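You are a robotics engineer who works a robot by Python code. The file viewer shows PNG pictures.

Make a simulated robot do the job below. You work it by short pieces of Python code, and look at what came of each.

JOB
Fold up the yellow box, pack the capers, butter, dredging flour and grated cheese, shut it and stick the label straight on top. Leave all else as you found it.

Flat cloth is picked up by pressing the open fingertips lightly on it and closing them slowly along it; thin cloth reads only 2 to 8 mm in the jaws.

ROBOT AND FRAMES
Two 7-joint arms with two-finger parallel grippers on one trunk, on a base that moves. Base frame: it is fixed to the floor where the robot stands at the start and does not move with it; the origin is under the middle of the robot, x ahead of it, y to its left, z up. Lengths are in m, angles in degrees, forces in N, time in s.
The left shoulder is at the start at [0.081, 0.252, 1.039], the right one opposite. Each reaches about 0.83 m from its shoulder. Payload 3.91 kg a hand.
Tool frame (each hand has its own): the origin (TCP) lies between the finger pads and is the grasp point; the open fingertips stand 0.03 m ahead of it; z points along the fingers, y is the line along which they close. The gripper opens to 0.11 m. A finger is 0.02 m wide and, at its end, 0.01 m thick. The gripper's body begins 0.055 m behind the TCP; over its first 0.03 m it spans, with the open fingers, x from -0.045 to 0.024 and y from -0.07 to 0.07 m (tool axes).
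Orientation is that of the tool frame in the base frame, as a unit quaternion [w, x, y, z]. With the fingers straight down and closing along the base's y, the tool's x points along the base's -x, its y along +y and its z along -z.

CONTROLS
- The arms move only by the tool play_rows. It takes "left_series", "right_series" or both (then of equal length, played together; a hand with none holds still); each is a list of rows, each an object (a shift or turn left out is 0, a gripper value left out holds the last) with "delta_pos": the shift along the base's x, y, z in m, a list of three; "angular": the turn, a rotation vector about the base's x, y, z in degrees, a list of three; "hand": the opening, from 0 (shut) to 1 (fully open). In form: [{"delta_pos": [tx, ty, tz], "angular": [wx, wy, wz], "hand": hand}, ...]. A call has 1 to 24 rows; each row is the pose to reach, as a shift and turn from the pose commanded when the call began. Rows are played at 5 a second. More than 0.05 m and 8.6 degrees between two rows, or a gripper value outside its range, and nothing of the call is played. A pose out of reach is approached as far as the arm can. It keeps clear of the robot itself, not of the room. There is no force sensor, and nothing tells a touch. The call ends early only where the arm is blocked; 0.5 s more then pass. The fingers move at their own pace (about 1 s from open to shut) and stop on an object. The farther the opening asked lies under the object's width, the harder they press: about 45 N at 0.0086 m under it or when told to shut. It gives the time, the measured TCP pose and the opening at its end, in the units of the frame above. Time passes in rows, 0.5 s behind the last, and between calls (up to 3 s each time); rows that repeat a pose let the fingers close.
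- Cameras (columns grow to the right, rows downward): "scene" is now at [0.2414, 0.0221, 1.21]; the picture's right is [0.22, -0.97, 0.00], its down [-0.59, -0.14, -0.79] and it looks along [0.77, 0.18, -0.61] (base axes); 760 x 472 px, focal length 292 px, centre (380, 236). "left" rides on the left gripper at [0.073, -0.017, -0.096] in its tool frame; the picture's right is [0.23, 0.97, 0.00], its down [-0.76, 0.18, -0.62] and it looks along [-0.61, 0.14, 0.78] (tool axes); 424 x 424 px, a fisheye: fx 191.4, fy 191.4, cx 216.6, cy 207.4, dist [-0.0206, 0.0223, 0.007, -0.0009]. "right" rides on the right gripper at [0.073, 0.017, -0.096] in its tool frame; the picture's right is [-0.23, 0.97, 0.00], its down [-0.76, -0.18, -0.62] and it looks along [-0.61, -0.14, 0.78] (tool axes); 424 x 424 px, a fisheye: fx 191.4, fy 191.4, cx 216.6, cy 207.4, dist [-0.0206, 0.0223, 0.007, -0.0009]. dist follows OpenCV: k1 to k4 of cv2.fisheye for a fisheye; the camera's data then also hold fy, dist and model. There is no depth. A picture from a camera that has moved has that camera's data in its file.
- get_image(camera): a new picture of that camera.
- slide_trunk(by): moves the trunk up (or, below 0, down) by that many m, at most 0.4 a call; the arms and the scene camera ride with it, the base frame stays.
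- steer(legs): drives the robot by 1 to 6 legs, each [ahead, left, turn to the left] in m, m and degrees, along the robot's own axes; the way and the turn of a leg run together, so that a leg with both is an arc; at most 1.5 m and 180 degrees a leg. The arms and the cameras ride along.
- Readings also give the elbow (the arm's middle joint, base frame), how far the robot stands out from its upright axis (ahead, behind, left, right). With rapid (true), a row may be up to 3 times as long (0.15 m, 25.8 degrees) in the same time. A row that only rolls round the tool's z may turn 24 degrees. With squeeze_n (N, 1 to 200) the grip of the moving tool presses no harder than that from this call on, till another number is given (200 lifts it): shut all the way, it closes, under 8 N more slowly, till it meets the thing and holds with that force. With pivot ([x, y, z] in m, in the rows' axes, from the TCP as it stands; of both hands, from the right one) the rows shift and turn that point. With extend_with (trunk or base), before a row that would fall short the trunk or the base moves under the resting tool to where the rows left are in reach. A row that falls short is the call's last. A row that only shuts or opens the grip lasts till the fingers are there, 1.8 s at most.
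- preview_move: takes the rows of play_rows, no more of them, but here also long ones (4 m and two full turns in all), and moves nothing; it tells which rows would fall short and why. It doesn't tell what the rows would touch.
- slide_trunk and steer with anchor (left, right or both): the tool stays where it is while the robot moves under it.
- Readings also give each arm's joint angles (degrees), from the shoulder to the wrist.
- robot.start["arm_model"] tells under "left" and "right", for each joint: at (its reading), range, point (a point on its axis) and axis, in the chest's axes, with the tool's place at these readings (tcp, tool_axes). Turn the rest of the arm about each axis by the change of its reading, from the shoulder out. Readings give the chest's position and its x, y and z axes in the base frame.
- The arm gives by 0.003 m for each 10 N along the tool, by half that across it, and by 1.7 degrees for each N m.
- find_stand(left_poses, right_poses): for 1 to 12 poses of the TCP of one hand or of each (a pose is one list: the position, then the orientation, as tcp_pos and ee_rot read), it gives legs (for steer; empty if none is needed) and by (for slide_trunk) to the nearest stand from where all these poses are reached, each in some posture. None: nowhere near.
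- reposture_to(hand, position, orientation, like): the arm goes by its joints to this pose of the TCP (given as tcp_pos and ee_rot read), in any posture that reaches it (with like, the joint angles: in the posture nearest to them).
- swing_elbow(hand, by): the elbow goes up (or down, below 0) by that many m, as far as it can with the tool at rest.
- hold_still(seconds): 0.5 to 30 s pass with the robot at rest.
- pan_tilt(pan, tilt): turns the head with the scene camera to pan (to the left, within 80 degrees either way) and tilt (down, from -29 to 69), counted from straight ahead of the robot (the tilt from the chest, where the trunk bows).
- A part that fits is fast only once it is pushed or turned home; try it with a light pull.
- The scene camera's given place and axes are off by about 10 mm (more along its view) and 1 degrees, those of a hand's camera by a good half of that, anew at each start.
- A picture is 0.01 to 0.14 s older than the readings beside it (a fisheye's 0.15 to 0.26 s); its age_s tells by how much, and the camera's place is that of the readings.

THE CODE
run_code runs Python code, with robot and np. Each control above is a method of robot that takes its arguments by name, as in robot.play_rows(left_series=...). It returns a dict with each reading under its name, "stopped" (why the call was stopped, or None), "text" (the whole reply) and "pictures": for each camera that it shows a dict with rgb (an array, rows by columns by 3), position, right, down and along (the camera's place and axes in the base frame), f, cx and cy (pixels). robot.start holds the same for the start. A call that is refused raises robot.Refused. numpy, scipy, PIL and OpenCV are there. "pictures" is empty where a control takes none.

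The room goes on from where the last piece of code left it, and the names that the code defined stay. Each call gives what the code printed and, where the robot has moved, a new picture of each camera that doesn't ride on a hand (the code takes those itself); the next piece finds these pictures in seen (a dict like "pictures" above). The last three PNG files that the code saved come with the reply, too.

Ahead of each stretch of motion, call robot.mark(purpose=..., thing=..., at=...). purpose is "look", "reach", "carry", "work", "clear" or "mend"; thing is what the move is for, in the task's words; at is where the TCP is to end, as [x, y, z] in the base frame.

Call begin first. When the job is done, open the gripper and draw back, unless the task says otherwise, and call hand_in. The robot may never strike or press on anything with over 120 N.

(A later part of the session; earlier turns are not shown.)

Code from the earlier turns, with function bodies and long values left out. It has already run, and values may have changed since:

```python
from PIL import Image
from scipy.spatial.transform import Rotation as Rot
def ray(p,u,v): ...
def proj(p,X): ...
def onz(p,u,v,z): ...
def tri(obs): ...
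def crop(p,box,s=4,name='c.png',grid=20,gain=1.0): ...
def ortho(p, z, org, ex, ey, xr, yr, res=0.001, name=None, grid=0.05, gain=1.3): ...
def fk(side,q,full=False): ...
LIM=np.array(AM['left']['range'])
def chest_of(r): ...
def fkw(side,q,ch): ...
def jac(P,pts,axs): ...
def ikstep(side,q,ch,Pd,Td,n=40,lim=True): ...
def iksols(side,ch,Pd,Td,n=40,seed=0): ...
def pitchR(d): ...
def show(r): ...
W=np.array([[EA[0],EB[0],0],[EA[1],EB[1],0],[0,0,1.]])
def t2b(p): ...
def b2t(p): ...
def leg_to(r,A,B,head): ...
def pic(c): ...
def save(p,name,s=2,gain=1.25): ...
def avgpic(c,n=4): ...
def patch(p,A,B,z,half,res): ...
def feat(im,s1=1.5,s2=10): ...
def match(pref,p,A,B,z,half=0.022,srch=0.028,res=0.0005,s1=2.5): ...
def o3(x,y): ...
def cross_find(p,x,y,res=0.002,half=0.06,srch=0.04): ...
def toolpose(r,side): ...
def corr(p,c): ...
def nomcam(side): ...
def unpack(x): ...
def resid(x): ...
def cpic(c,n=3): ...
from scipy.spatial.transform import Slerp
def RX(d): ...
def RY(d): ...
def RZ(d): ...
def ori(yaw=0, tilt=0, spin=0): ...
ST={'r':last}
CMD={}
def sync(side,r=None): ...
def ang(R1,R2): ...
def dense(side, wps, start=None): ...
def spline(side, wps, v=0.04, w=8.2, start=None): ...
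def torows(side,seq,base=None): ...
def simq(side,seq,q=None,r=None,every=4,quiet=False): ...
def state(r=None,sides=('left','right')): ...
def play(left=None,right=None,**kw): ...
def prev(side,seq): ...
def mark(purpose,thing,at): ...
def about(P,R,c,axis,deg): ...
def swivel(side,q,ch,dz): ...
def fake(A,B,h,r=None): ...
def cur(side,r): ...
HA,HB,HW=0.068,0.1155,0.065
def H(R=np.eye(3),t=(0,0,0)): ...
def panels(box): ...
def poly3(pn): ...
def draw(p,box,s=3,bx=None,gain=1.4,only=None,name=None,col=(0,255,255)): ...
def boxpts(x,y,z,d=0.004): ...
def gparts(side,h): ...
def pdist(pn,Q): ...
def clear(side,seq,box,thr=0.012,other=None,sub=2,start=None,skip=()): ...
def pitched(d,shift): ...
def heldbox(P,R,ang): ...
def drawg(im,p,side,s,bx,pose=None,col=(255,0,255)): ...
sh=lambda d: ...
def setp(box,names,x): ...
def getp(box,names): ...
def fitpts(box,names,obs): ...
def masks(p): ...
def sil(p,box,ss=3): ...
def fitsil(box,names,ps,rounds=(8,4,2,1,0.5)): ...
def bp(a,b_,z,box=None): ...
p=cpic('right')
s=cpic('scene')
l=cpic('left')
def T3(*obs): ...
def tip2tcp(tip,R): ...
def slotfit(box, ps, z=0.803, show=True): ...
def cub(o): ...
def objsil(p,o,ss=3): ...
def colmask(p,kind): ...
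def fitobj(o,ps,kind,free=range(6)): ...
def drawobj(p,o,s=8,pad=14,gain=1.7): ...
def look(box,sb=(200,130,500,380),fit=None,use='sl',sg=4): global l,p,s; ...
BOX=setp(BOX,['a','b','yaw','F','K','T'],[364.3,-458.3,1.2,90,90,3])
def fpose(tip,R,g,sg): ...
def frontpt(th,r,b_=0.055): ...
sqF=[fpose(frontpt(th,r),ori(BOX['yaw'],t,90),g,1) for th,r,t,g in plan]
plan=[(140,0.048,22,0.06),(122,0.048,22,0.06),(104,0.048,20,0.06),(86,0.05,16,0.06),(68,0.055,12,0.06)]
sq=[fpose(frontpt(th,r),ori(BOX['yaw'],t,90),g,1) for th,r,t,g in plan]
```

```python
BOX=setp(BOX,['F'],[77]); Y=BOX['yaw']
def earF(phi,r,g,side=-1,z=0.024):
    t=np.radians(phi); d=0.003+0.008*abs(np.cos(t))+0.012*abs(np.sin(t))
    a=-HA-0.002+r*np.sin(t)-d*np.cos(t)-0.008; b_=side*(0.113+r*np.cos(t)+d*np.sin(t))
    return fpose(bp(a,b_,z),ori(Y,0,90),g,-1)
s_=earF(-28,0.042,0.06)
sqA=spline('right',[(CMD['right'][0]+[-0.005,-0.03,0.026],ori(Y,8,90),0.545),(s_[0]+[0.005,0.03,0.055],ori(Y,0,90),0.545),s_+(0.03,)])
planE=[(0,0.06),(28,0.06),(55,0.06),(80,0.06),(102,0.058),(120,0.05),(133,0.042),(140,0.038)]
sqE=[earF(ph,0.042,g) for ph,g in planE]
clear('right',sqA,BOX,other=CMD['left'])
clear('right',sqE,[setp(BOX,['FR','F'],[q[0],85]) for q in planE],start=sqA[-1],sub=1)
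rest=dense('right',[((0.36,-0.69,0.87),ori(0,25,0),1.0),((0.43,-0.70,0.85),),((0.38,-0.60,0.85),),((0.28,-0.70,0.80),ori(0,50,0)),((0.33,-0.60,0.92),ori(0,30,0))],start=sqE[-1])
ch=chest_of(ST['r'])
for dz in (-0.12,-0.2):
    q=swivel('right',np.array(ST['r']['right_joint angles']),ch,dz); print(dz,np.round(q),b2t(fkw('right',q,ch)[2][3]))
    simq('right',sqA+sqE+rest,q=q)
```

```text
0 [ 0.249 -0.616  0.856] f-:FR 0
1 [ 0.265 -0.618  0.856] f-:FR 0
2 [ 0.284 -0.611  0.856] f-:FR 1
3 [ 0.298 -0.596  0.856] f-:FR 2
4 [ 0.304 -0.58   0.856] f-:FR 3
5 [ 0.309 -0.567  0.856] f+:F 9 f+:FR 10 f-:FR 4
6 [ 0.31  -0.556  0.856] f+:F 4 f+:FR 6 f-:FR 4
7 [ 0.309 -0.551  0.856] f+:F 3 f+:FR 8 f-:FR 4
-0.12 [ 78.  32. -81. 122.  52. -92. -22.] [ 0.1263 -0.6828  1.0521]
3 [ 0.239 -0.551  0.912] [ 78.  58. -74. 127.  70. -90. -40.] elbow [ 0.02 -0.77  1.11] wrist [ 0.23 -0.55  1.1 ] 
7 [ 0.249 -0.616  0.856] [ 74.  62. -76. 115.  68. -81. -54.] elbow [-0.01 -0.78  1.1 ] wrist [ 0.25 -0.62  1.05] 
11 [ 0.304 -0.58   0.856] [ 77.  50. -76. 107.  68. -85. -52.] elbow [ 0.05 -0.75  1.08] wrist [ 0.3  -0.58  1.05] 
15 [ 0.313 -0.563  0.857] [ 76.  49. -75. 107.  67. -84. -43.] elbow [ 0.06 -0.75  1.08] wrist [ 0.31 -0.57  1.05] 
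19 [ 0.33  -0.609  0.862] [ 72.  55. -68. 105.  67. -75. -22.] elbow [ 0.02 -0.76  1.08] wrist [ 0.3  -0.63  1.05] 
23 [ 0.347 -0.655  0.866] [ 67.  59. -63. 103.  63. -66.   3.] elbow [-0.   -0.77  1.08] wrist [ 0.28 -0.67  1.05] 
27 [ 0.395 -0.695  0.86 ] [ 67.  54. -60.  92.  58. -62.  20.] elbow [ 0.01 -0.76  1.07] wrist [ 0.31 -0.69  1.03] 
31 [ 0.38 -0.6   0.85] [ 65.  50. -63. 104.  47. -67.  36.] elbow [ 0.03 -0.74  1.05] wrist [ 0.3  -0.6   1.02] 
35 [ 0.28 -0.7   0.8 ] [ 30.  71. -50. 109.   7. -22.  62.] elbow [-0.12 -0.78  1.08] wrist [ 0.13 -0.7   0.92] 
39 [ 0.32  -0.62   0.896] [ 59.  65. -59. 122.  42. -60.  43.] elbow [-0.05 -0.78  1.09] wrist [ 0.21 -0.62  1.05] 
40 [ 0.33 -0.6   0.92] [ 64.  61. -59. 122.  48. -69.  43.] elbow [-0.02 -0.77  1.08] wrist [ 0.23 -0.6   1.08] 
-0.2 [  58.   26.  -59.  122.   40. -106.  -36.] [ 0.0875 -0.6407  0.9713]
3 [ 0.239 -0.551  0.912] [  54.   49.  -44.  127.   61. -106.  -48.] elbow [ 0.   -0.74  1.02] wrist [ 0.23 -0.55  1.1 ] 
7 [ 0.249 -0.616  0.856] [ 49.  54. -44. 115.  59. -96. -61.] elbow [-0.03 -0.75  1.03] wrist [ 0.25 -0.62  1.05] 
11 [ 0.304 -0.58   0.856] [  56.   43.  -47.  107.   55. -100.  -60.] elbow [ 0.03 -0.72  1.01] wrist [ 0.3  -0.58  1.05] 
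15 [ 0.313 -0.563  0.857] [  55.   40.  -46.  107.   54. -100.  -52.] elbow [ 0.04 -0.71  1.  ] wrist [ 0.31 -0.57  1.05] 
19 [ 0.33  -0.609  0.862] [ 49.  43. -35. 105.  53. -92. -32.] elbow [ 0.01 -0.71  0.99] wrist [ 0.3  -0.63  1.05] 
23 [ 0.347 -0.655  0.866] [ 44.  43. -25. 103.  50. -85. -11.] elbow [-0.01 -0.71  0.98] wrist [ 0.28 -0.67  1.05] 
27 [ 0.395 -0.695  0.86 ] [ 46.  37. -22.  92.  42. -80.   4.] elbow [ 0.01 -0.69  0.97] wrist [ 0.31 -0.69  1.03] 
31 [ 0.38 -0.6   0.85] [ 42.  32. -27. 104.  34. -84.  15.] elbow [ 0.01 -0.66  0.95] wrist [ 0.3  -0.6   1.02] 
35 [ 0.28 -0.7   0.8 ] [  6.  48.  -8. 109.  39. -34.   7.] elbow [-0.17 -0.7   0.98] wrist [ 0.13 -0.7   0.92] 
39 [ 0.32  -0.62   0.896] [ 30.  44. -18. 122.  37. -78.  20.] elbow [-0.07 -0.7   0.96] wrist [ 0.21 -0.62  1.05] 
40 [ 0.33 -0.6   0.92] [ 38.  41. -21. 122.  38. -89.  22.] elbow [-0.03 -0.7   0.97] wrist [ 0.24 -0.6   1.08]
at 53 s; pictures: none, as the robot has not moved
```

```python
mark("reach","yellow box",sqA[-1][0])
r=robot.swing_elbow(hand='right',by=-0.23); ST['r']=r; state()
simq('right',sqA+sqE); prev('right',sqA+sqE)
```

```text
left tcp [ 0.4317 -0.331   0.8333] err mm [ 1.1 -0.2 -1.5] deg [ 0.1  0.3 -0.2] gap 0.0024 q [51.3, 28.3, -57.1, 85.7, 101.9, -30.8, 113.7] elbow [0.259 0.101 0.952]
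right tcp [ 0.2947 -0.4023  0.8894] err mm [-0.2  2.4  0.9] deg [ 0.1  0.2 -0. ] gap 0.06 q [51.3, 21.6, -51.4, 121.4, 34.4, -111.3, -42.6] elbow [ 0.07  -0.613  0.944]
t 54.7 stopped None out [0.541, 0.28, 0.468, 0.425] chest [-0.031 -0.22   1.21 ]
3 [ 0.239 -0.551  0.912] [  48.   44.  -36.  127.   57. -112.  -51.] elbow [-0.   -0.72  1.  ] wrist [ 0.23 -0.55  1.1 ] 
7 [ 0.249 -0.616  0.856] [  43.   50.  -35.  115.   55. -101.  -64.] elbow [-0.03 -0.73  1.  ] wrist [ 0.25 -0.62  1.05] 
11 [ 0.304 -0.58   0.856] [  51.   39.  -40.  107.   51. -105.  -64.] elbow [ 0.03 -0.7   0.99] wrist [ 0.3  -0.58  1.05] 
14 [ 0.309 -0.551  0.856] [  52.   35.  -42.  107.   49. -106.  -61.] elbow [ 0.04 -0.68  0.98] wrist [ 0.31 -0.55  1.05] 
every row is in reach
at 55 s; pictures: scene
```

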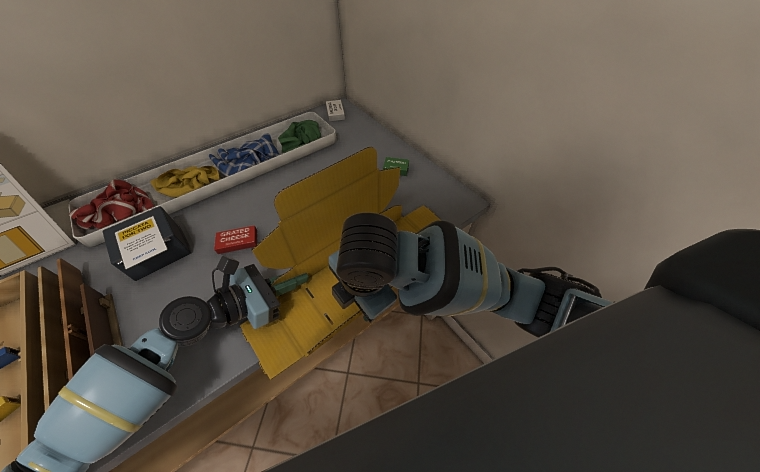

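```python
CMD['right'][0]=CMD['right'][0]+[0,0.0018,0.0006]
planE=[(0,0.06),(26,0.06),(52,0.06),(77,0.06),(100,0.058),(118,0.051),(131,0.043),(138,0.039)]
sqE=[earF(ph,0.042,g) for ph,g in planE]
mark("work","yellow box",sqE[-1][0])
play(right=sqA+sqE)
b=look(setp(BOX,['F','FR'],[85,138]),sb=(260,150,500,350),sg=5)
```

```text
right tcp [ 0.3049 -0.5661  0.8606] err mm [ -4.6 -13.5   4.6] deg [-2.8  0.5 -2.1] gap 0.0374 q [63.0, 43.4, -57.0, 107.2, 57.2, -99.0, -52.6] elbow [ 0.047 -0.722  1.028]
t 58.6 stopped None out [0.544, 0.28, 0.477, 0.54] chest [-0.033 -0.219  1.209]
at 59 s; pictures: scene, c.png, cl.png, cr.png
```

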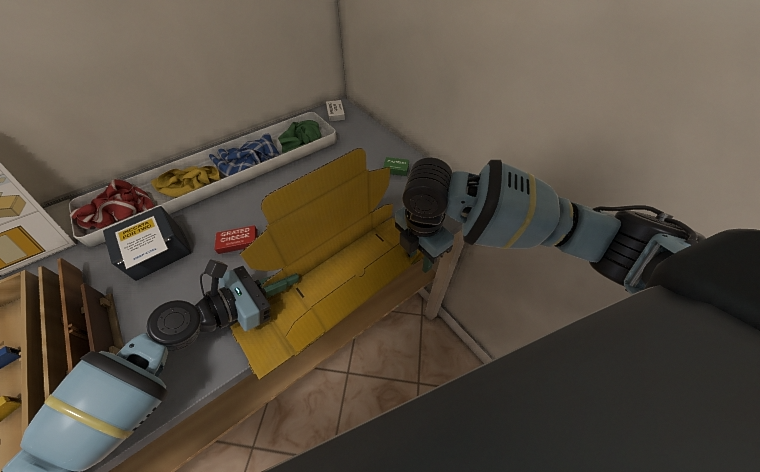

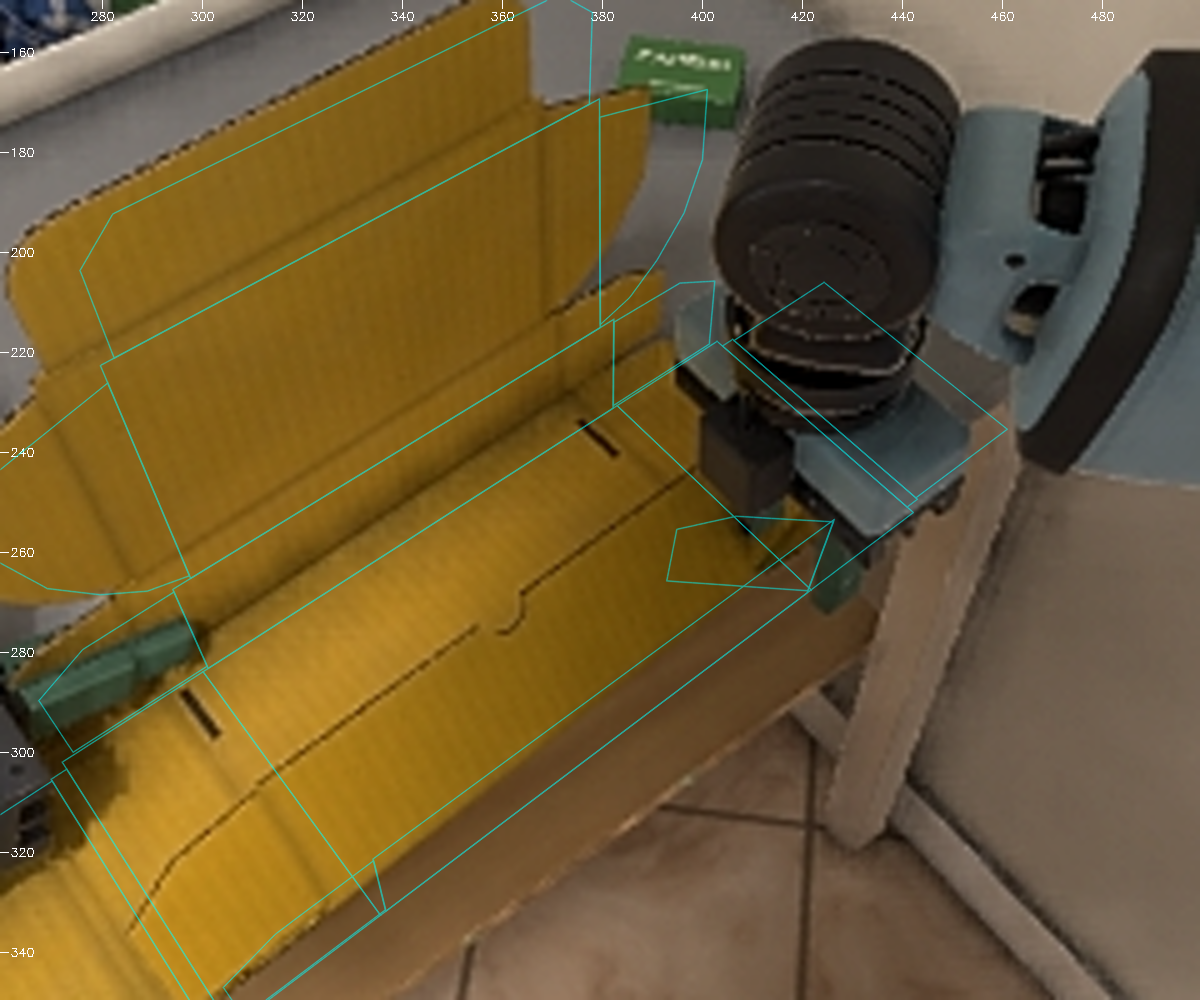

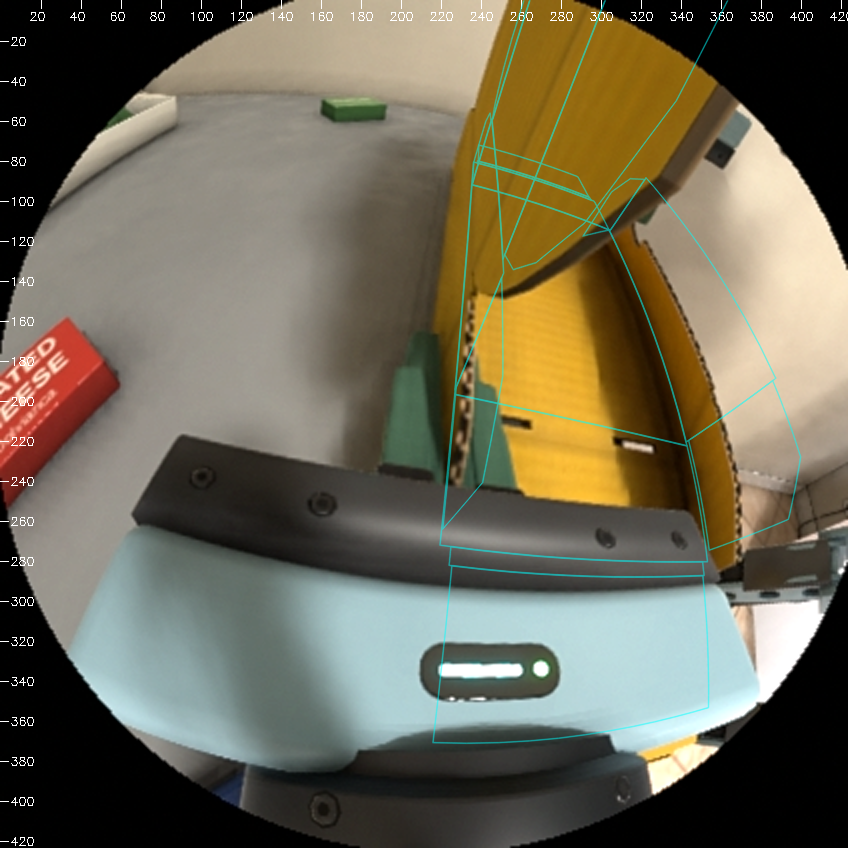

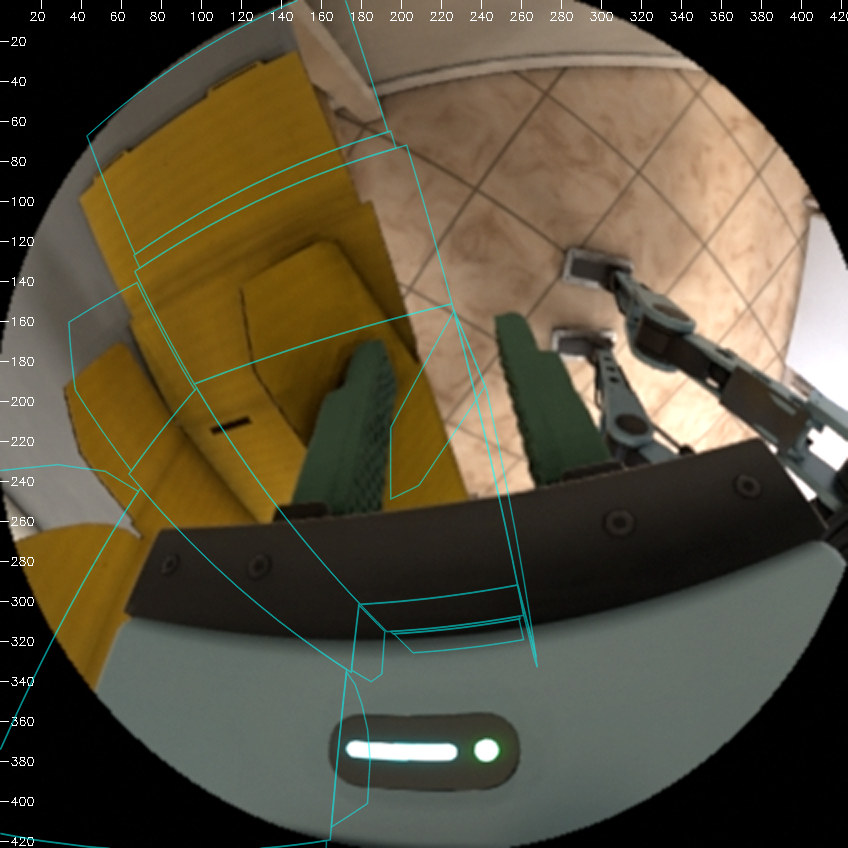

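```python
state()
sq=[earF(ph,0.042,g) for ph,g in ((120,0.05),(100,0.058),(77,0.06),(52,0.06),(26,0.06),(0,0.06),(-28,0.06))]
mark("mend","yellow box",sq[-1][0])
play(right=sq); state(sides=('left',))
b=look(setp(BOX,['F','FR'],[77,0]),sb=(220,130,500,380),sg=4)
```

```text
left tcp [ 0.4418 -0.313   0.8347] err mm [11.1 17.9 -0.1] deg [-0.6 -1.3  1.6] gap 0.0023 q [49.8, 29.7, -54.9, 85.9, 103.6, -30.7, 110.4] elbow [0.256 0.11  0.953]
right tcp [ 0.3049 -0.5661  0.8606] err mm [ -4.6 -13.5   4.6] deg [-2.8  0.5 -2.1] gap 0.0374 q [63.0, 43.4, -57.0, 107.2, 57.2, -99.0, -52.6] elbow [ 0.047 -0.722  1.028]
t 58.6 stopped None out [0.544, 0.28, 0.477, 0.54] chest [-0.033 -0.219  1.209]
right tcp [ 0.2255 -0.6047  0.8566] err mm [-0.2 -0.7  0.6] deg [ 0.1 -0.1  0.1] gap 0.0598 q [53.3, 59.8, -53.1, 120.3, 61.5, -90.3, -55.0] elbow [-0.038 -0.763  1.056]
t 60.6 stopped None out [0.541, 0.28, 0.468, 0.605] chest [-0.032 -0.22   1.209]
left tcp [ 0.4313 -0.3299  0.8347] err mm [ 0.6  0.9 -0.1] deg [0.2 0.2 0.1] gap 0.0023 q [51.4, 28.3, -57.3, 85.7, 101.8, -30.8, 114.0] elbow [0.259 0.1   0.953]
t 60.6 stopped None out [0.541, 0.28, 0.468, 0.605] chest [-0.032 -0.22   1.209]
at 61 s; pictures: scene, c.png, cl.png, cr.png
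```

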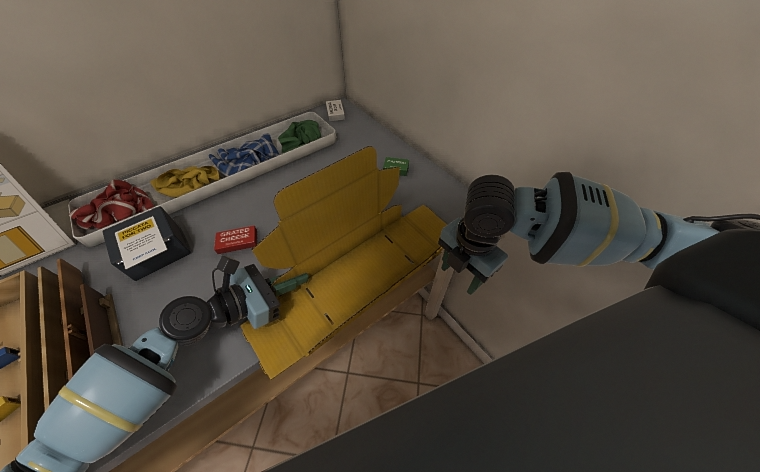

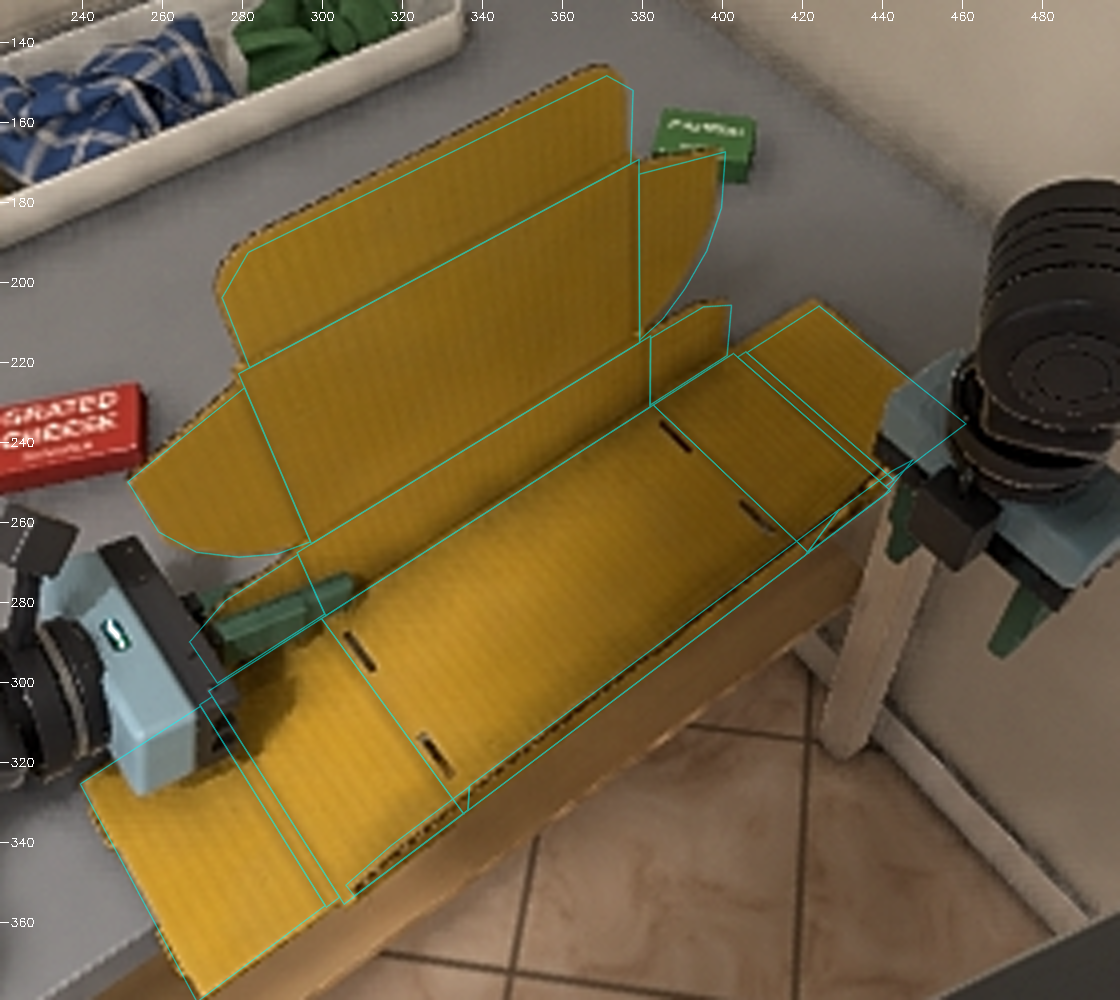

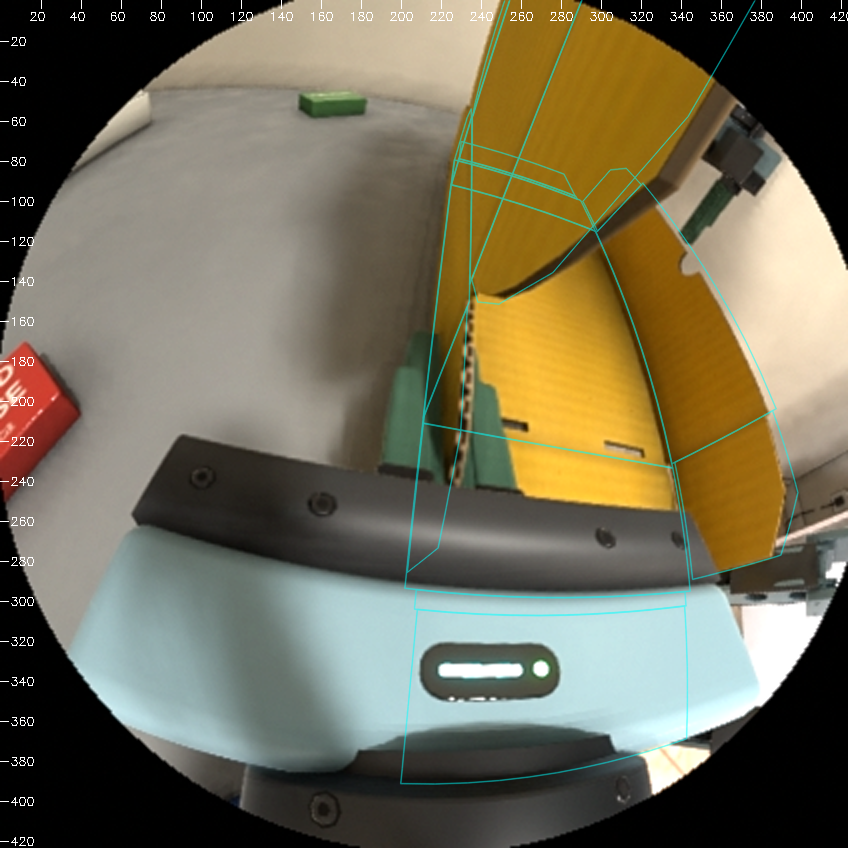

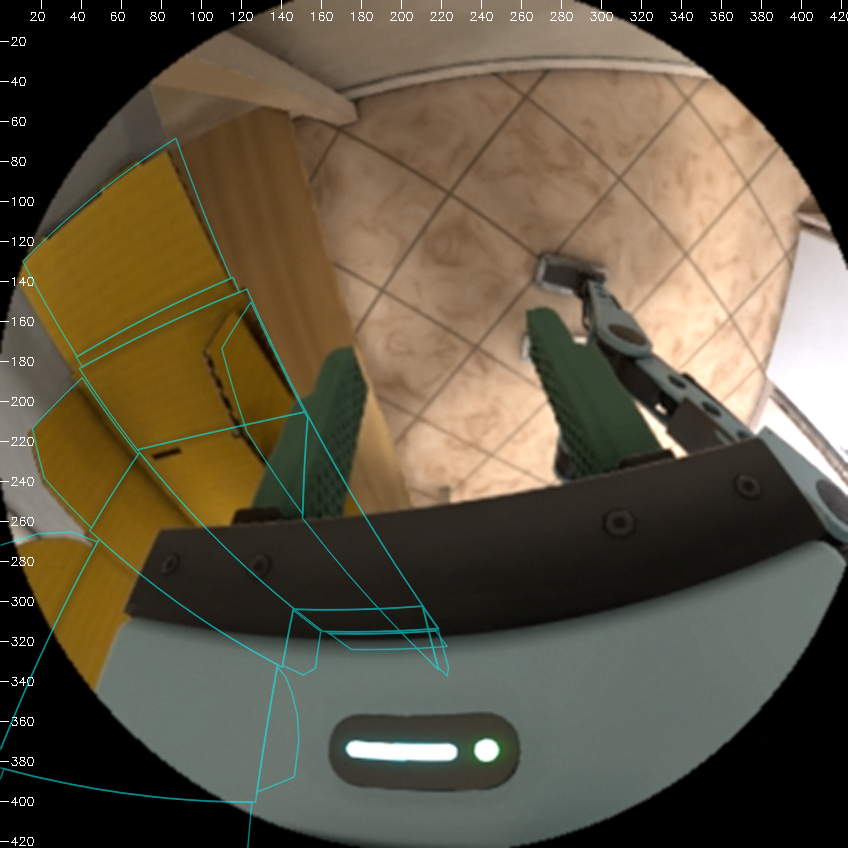

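```python
LIM0=LIM.copy()
def simq(side,seq,q=None,r=None,every=4,quiet=False):
    global LIM
    r=r or ST['r']; ch=chest_of(r); q=np.array(r[side+'_joint angles']) if q is None else q; worst=9
    for i,(P,R,h) in enumerate(seq):
        LIM=LIM0.copy(); LIM[5]=[-102,102]
        q2,e=ikstep(side,q,ch,W@P,W@R); LIM=LIM0.copy()
        if e>0.001: q2,e=ikstep(side,q2,ch,W@P,W@R)
        q=q2; pts=fkw(side,q,ch)[2]; worst=min(worst,b2t(pts[3])[1])
        if not quiet and (i%every==every-1 or i==len(seq)-1 or e>0.002):
            print(i,np.round(P,3),np.round(q),'elbow',np.round(b2t(pts[3]),2),'wrist',np.round(b2t(pts[5]),2),'ERR %.3f'%e if e>0.002 else '')
    if side=='right': print('elbow most right',round(worst,3))
    return q
def spline(side,wps,v=0.04,w=8.2,start=None):
    from scipy.interpolate import PchipInterpolator
    P,R,h=start or CMD[side]; Ps=[P];Rs=[R];hs=[h];ts=[0]
    for q in wps:
        Ps.append(np.array(q[0],float)); Rs.append(q[1] if len(q)>1 and q[1] is not None else Rs[-1]); hs.append(q[2] if len(q)>2 and q[2] is not None else hs[-1])
        vv=q[3] if len(q)>3 else v
        ts.append(ts[-1]+max(np.linalg.norm(Ps[-1]-Ps[-2])/vv,ang(Rs[-2],Rs[-1])/w,0.5))
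    fp=PchipInterpolator(ts,np.array(Ps)); fr=Slerp(ts,Rot.from_matrix(np.array(Rs))); fh=PchipInterpolator(ts,hs)
    n=int(np.ceil(ts[-1]-1e-6))
    while True:
        tt=np.linspace(0,ts[-1],n+1); pp=fp(tt); rr=fr(np.clip(tt,0,ts[-1])).as_matrix()
        if np.linalg.norm(np.diff(pp,axis=0),axis=1).max()<max(0.049,v*1.2) and max(ang(rr[i],rr[i+1]) for i in range(n))<w+0.3: break
        n+=1
    return [(pp[i],rr[i],float(np.clip(fh(tt[i]),0,1))) for i in range(1,n+1)]
BOX=slotfit(BOX,[s,l]); b=setp(BOX,['F'],[80])
draw(s,b,s=8,bx=(370,200,470,300),name='c.png',only=('F','FR','base')); draw(p,b,s=5,bx=(40,100,240,300),name='c2.png',only=('F','FR','base','SR'),gain=2.2)
```

```text
slots 5 [ 0.3665 -0.4578  1.5521] [ 1.6 -2.   1.8  1.  -1.9 -0.  -1.2  0.9 -0.2  0. ]
at 61 s; pictures: c.png, c2.png
```

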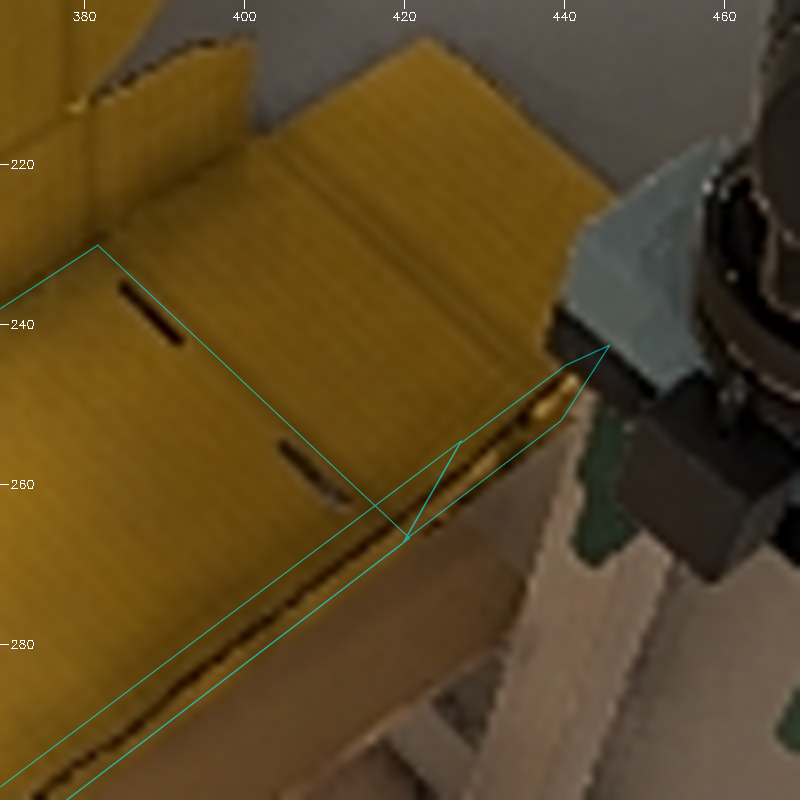

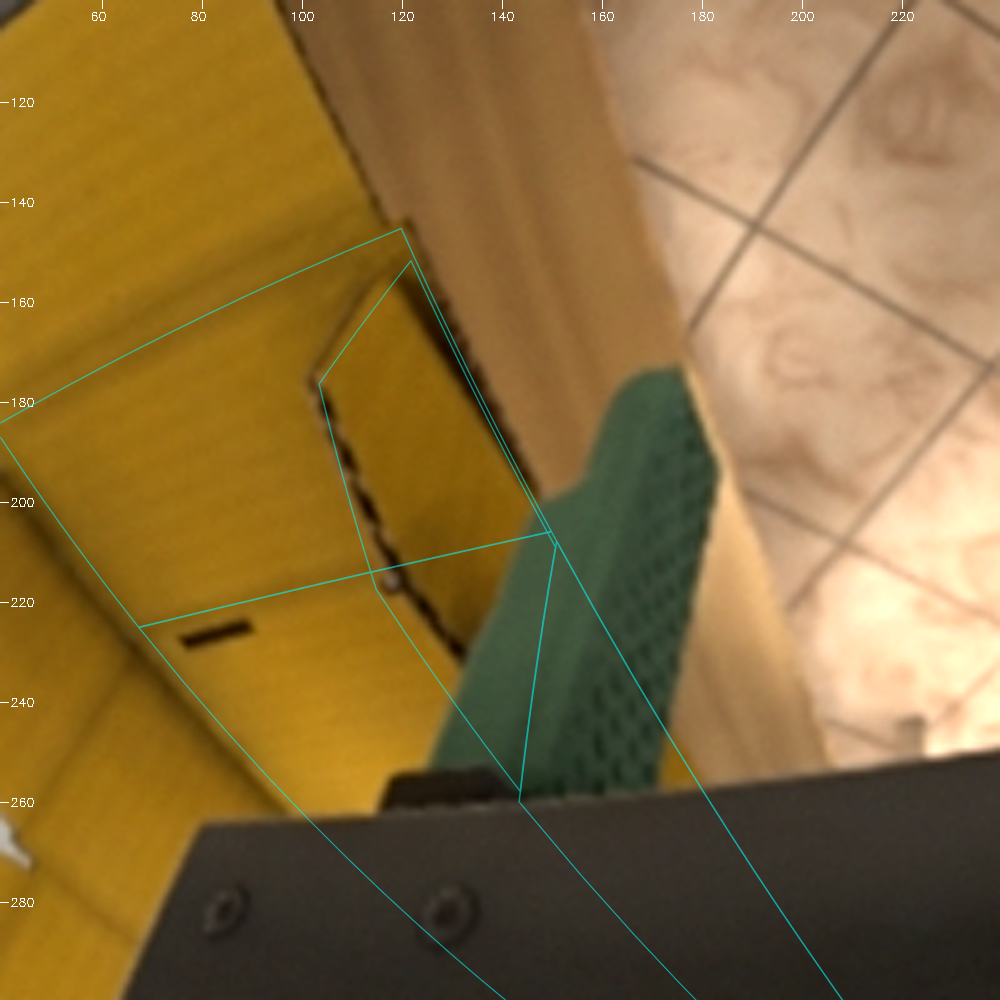

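```python
BOX=setp(BOX,['a','b','z','yaw','F','FR'],[365.2,-458.0,803,1.4,77,8]); Y=BOX['yaw']; FW=RZ(Y)@np.array([1.,0,0]); AX=RZ(Y)@np.array([0,1.,0])
_pd=pdist
def pdist(pn,Q):
    M=pn[0].copy(); M[:3,3]-=0.0015*M[:3,2]; return _pd((M,pn[1]),Q)-0.0015
def eargrip(name,Fa,phi,r,htip,flip,box=None):
    box=box or BOX; pn=panels(setp(box,[name[0],name],[Fa,phi])); M=pn[name][0]; up=pn[name[0]][0][:3,0]
    P=M[:3,3]+M[:3,0]*r-M[:3,2]*0.0015+up*(htip+0.03)
    z=-up; x=M[:3,0]*flip; return P,np.stack([x,np.cross(z,x),z],1)
Pg,Rg=eargrip('FR',84,8,0.04,0.022,-1)
up=-Rg[:,2]
sq=spline('right',[(CMD['right'][0]+[0.003,0.005,0.03],ori(Y,4,60),0.45),(Pg+up*0.056+[-0.02,0.012,0],ori(Y,8,-20),0.35),(Pg+up*0.056,Rg,0.33),(Pg,Rg,0.3,0.028)],w=16)
print(len(sq)); clear('right',sq,BOX,other=CMD['left'],thr=0.01)
phis=[8,12,19,27,35,43,51,59,67,75,83,91,99,107,115,123,130,136]
sqT=[eargrip('FR',84,ph,0.04,0.022,-1)+(0.0,) for ph in phis]
clear('right',[(a,b_,0.03) for a,b_,_ in sqT],[setp(BOX,['F','FR'],[84,ph]) for ph in phis],start=sqT[0],skip=('FR',),sub=1)
simq('right',sq+sqT,every=3)
```

```text
13
11 [ 0.297 -0.613  0.892] f-:FR 7
12 [ 0.3   -0.612  0.855] f-:FR 7
16 [ 0.325 -0.547  0.858] f+:F 11
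17 [ 0.323 -0.544  0.858] f+:F 8
2 [ 0.234 -0.599  0.894] [ 51.  59. -44. 125.  62. -94.  -8.] elbow [-0.04 -0.76  1.05] wrist [ 0.22 -0.6   1.08] 
5 [ 0.265 -0.6    0.91 ] [ 50.  53. -38. 122.  59. -99.  36.] elbow [-0.02 -0.75  1.03] wrist [ 0.24 -0.6   1.1 ] 
8 [ 0.285 -0.607  0.911] [  51.   49.  -36.  117.   57. -102.   80.] elbow [-0.01 -0.74  1.02] wrist [ 0.26 -0.61  1.1 ] 
11 [ 0.297 -0.613  0.892] [  52.   48.  -38.  112.   56. -100.  108.] elbow [ 0.   -0.73  1.02] wrist [ 0.28 -0.61  1.08] 
14 [ 0.302 -0.612  0.855] [ 51.  47. -41. 109.  53. -95. 103.] elbow [-0.   -0.73  1.01] wrist [ 0.28 -0.61  1.04] 
17 [ 0.317 -0.606  0.857] [ 55.  46. -46. 106.  54. -93.  81.] elbow [ 0.01 -0.73  1.02] wrist [ 0.3  -0.61  1.05] 
20 [ 0.328 -0.594  0.858] [ 60.  45. -51. 105.  55. -92.  60.] elbow [ 0.03 -0.73  1.02] wrist [ 0.31 -0.59  1.05] 
23 [ 0.334 -0.578  0.859] [ 63.  44. -56. 105.  56. -91.  39.] elbow [ 0.04 -0.73  1.03] wrist [ 0.31 -0.58  1.05] 
26 [ 0.333 -0.562  0.859] [ 66.  44. -60. 106.  57. -90.  18.] elbow [ 0.05 -0.73  1.04] wrist [ 0.31 -0.56  1.05] 
29 [ 0.325 -0.547  0.858] [ 68.  44. -64. 108.  58. -89.  -1.] elbow [ 0.05 -0.73  1.04] wrist [ 0.31 -0.55  1.05] 
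30 [ 0.323 -0.544  0.858] [ 68.  45. -65. 109.  58. -88.  -6.] elbow [ 0.05 -0.73  1.04] wrist [ 0.3  -0.54  1.05] 
elbow most right -0.766
at 61 s; pictures: none, as the robot has not moved
```

```python
sq=spline('right',[(CMD['right'][0]+[0.008,0.008,0.03],ori(Y,6,60),0.45),(Pg+up*0.056+[-0.016,0.014,0],ori(Y,8,-20),0.35),(Pg+up*0.05,Rg,0.33)],w=16)
mark("mend","yellow box",Pg)
play(right=sq,rapid=True)
b=look(BOX,sb=(260,150,500,350),sg=5)
im=drawg(draw(p,BOX,s=4,bx=(100,60,340,300),gain=2),p,'right',4,(100,60),pose=(Pg,Rg,0.3)); Image.fromarray(im).save('cr.png')
```

```text
right tcp [ 0.2942 -0.6137  0.9045] err mm [-0.1 -1.1 -0.4] deg [ 0.2 -0.2 -0.1] gap 0.0361 q [50.5, 46.3, -33.8, 113.9, 55.5, -103.2, 107.3] elbow [-0.003 -0.727  1.008]
t 63.3 stopped None out [0.541, 0.28, 0.468, 0.562] chest [-0.032 -0.22   1.209]
at 63 s; pictures: scene, c.png, cl.png, cr.png
```

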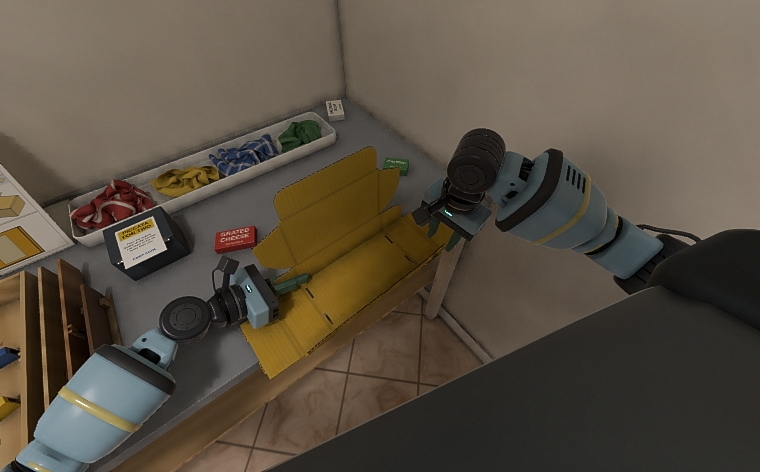

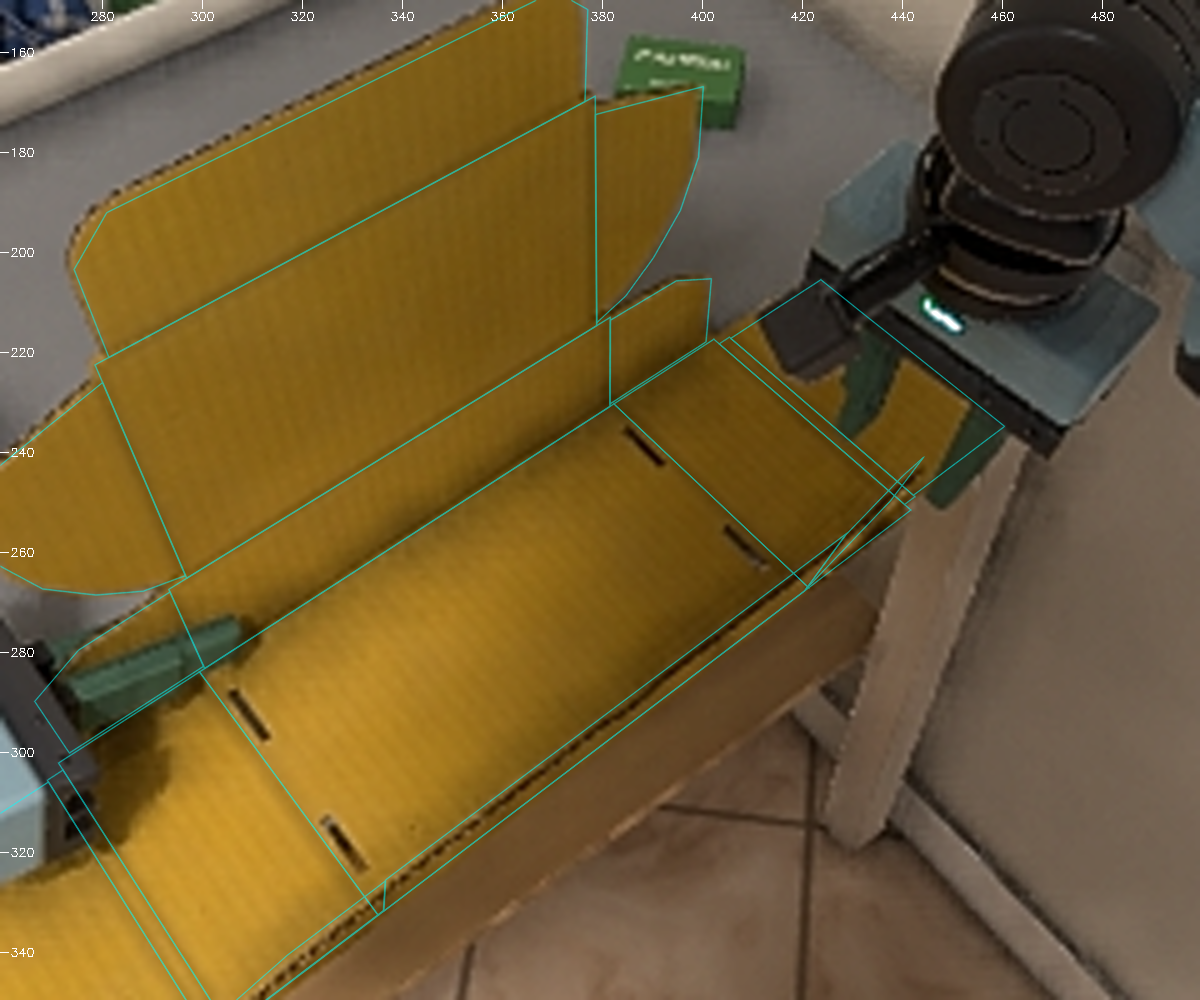

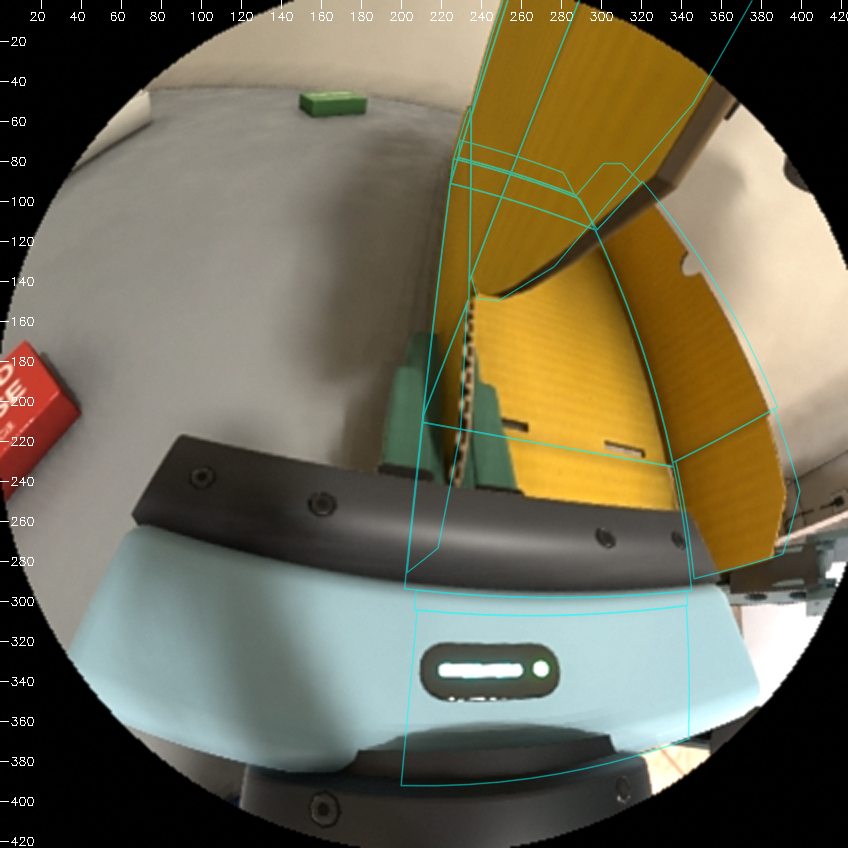

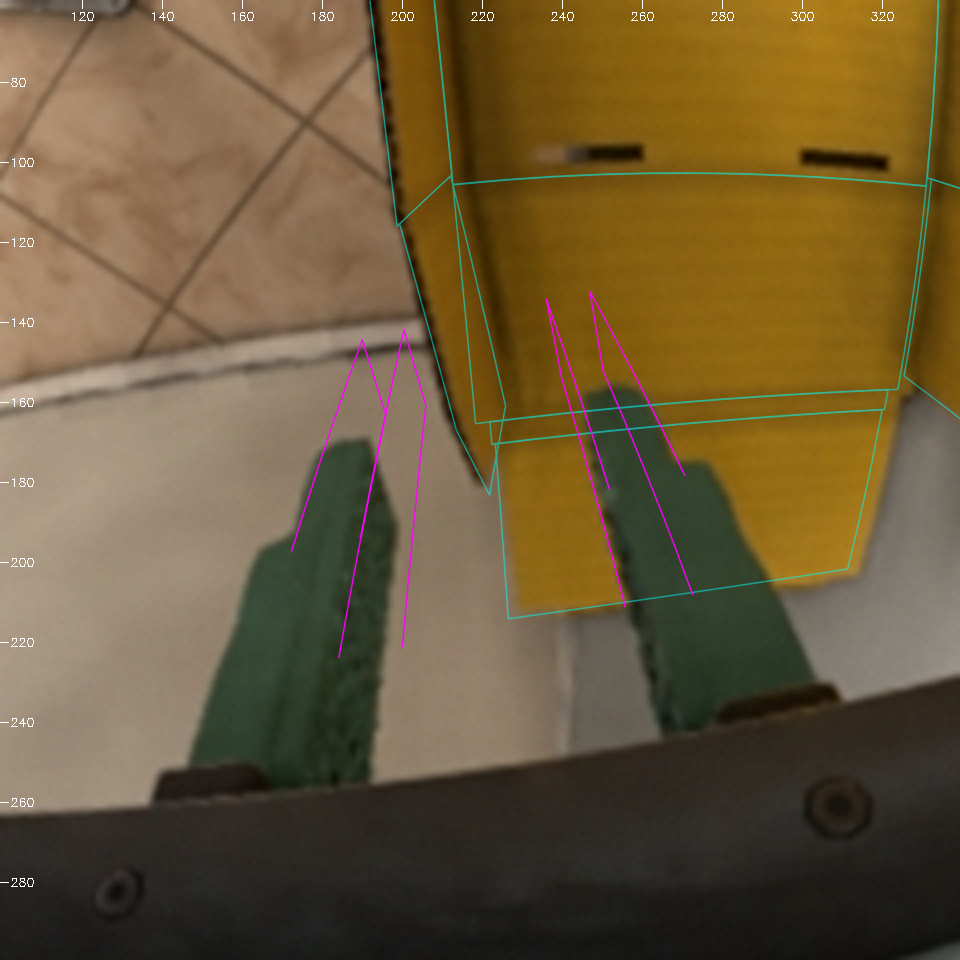

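```python
mark("work","yellow box",sqT[7][0])
sq=dense('right',[(Pg,Rg,0.25,0.025)])+[(Pg,Rg,0.0)]+sqT[1:8]
play(right=sq,squeeze_n=20); state(sides=('left',))
b=look(setp(BOX,['F','FR'],[84,59]),sb=(260,150,500,350),sg=5)
```

```text
right tcp [ 0.3296 -0.5929  0.8582] err mm [ 1.2  0.9 -0. ] deg [ 0.1 -0.6 -0.3] gap 0.0023 q [57.3, 43.9, -47.9, 104.7, 53.7, -93.2, 58.6] elbow [ 0.03  -0.717  1.013]
t 67.4 stopped None out [0.54, 0.28, 0.467, 0.547] chest [-0.033 -0.219  1.211]
left tcp [ 0.4301 -0.3319  0.8342] err mm [-0.5 -1.  -0.6] deg [ 0.3  0.2 -0.1] gap 0.0023 q [51.4, 28.0, -57.4, 85.5, 101.8, -31.0, 113.8] elbow [0.263 0.098 0.953]
t 67.4 stopped None out [0.54, 0.28, 0.467, 0.547] chest [-0.033 -0.219  1.211]
at 67 s; pictures: scene, c.png, cl.png, cr.png
```

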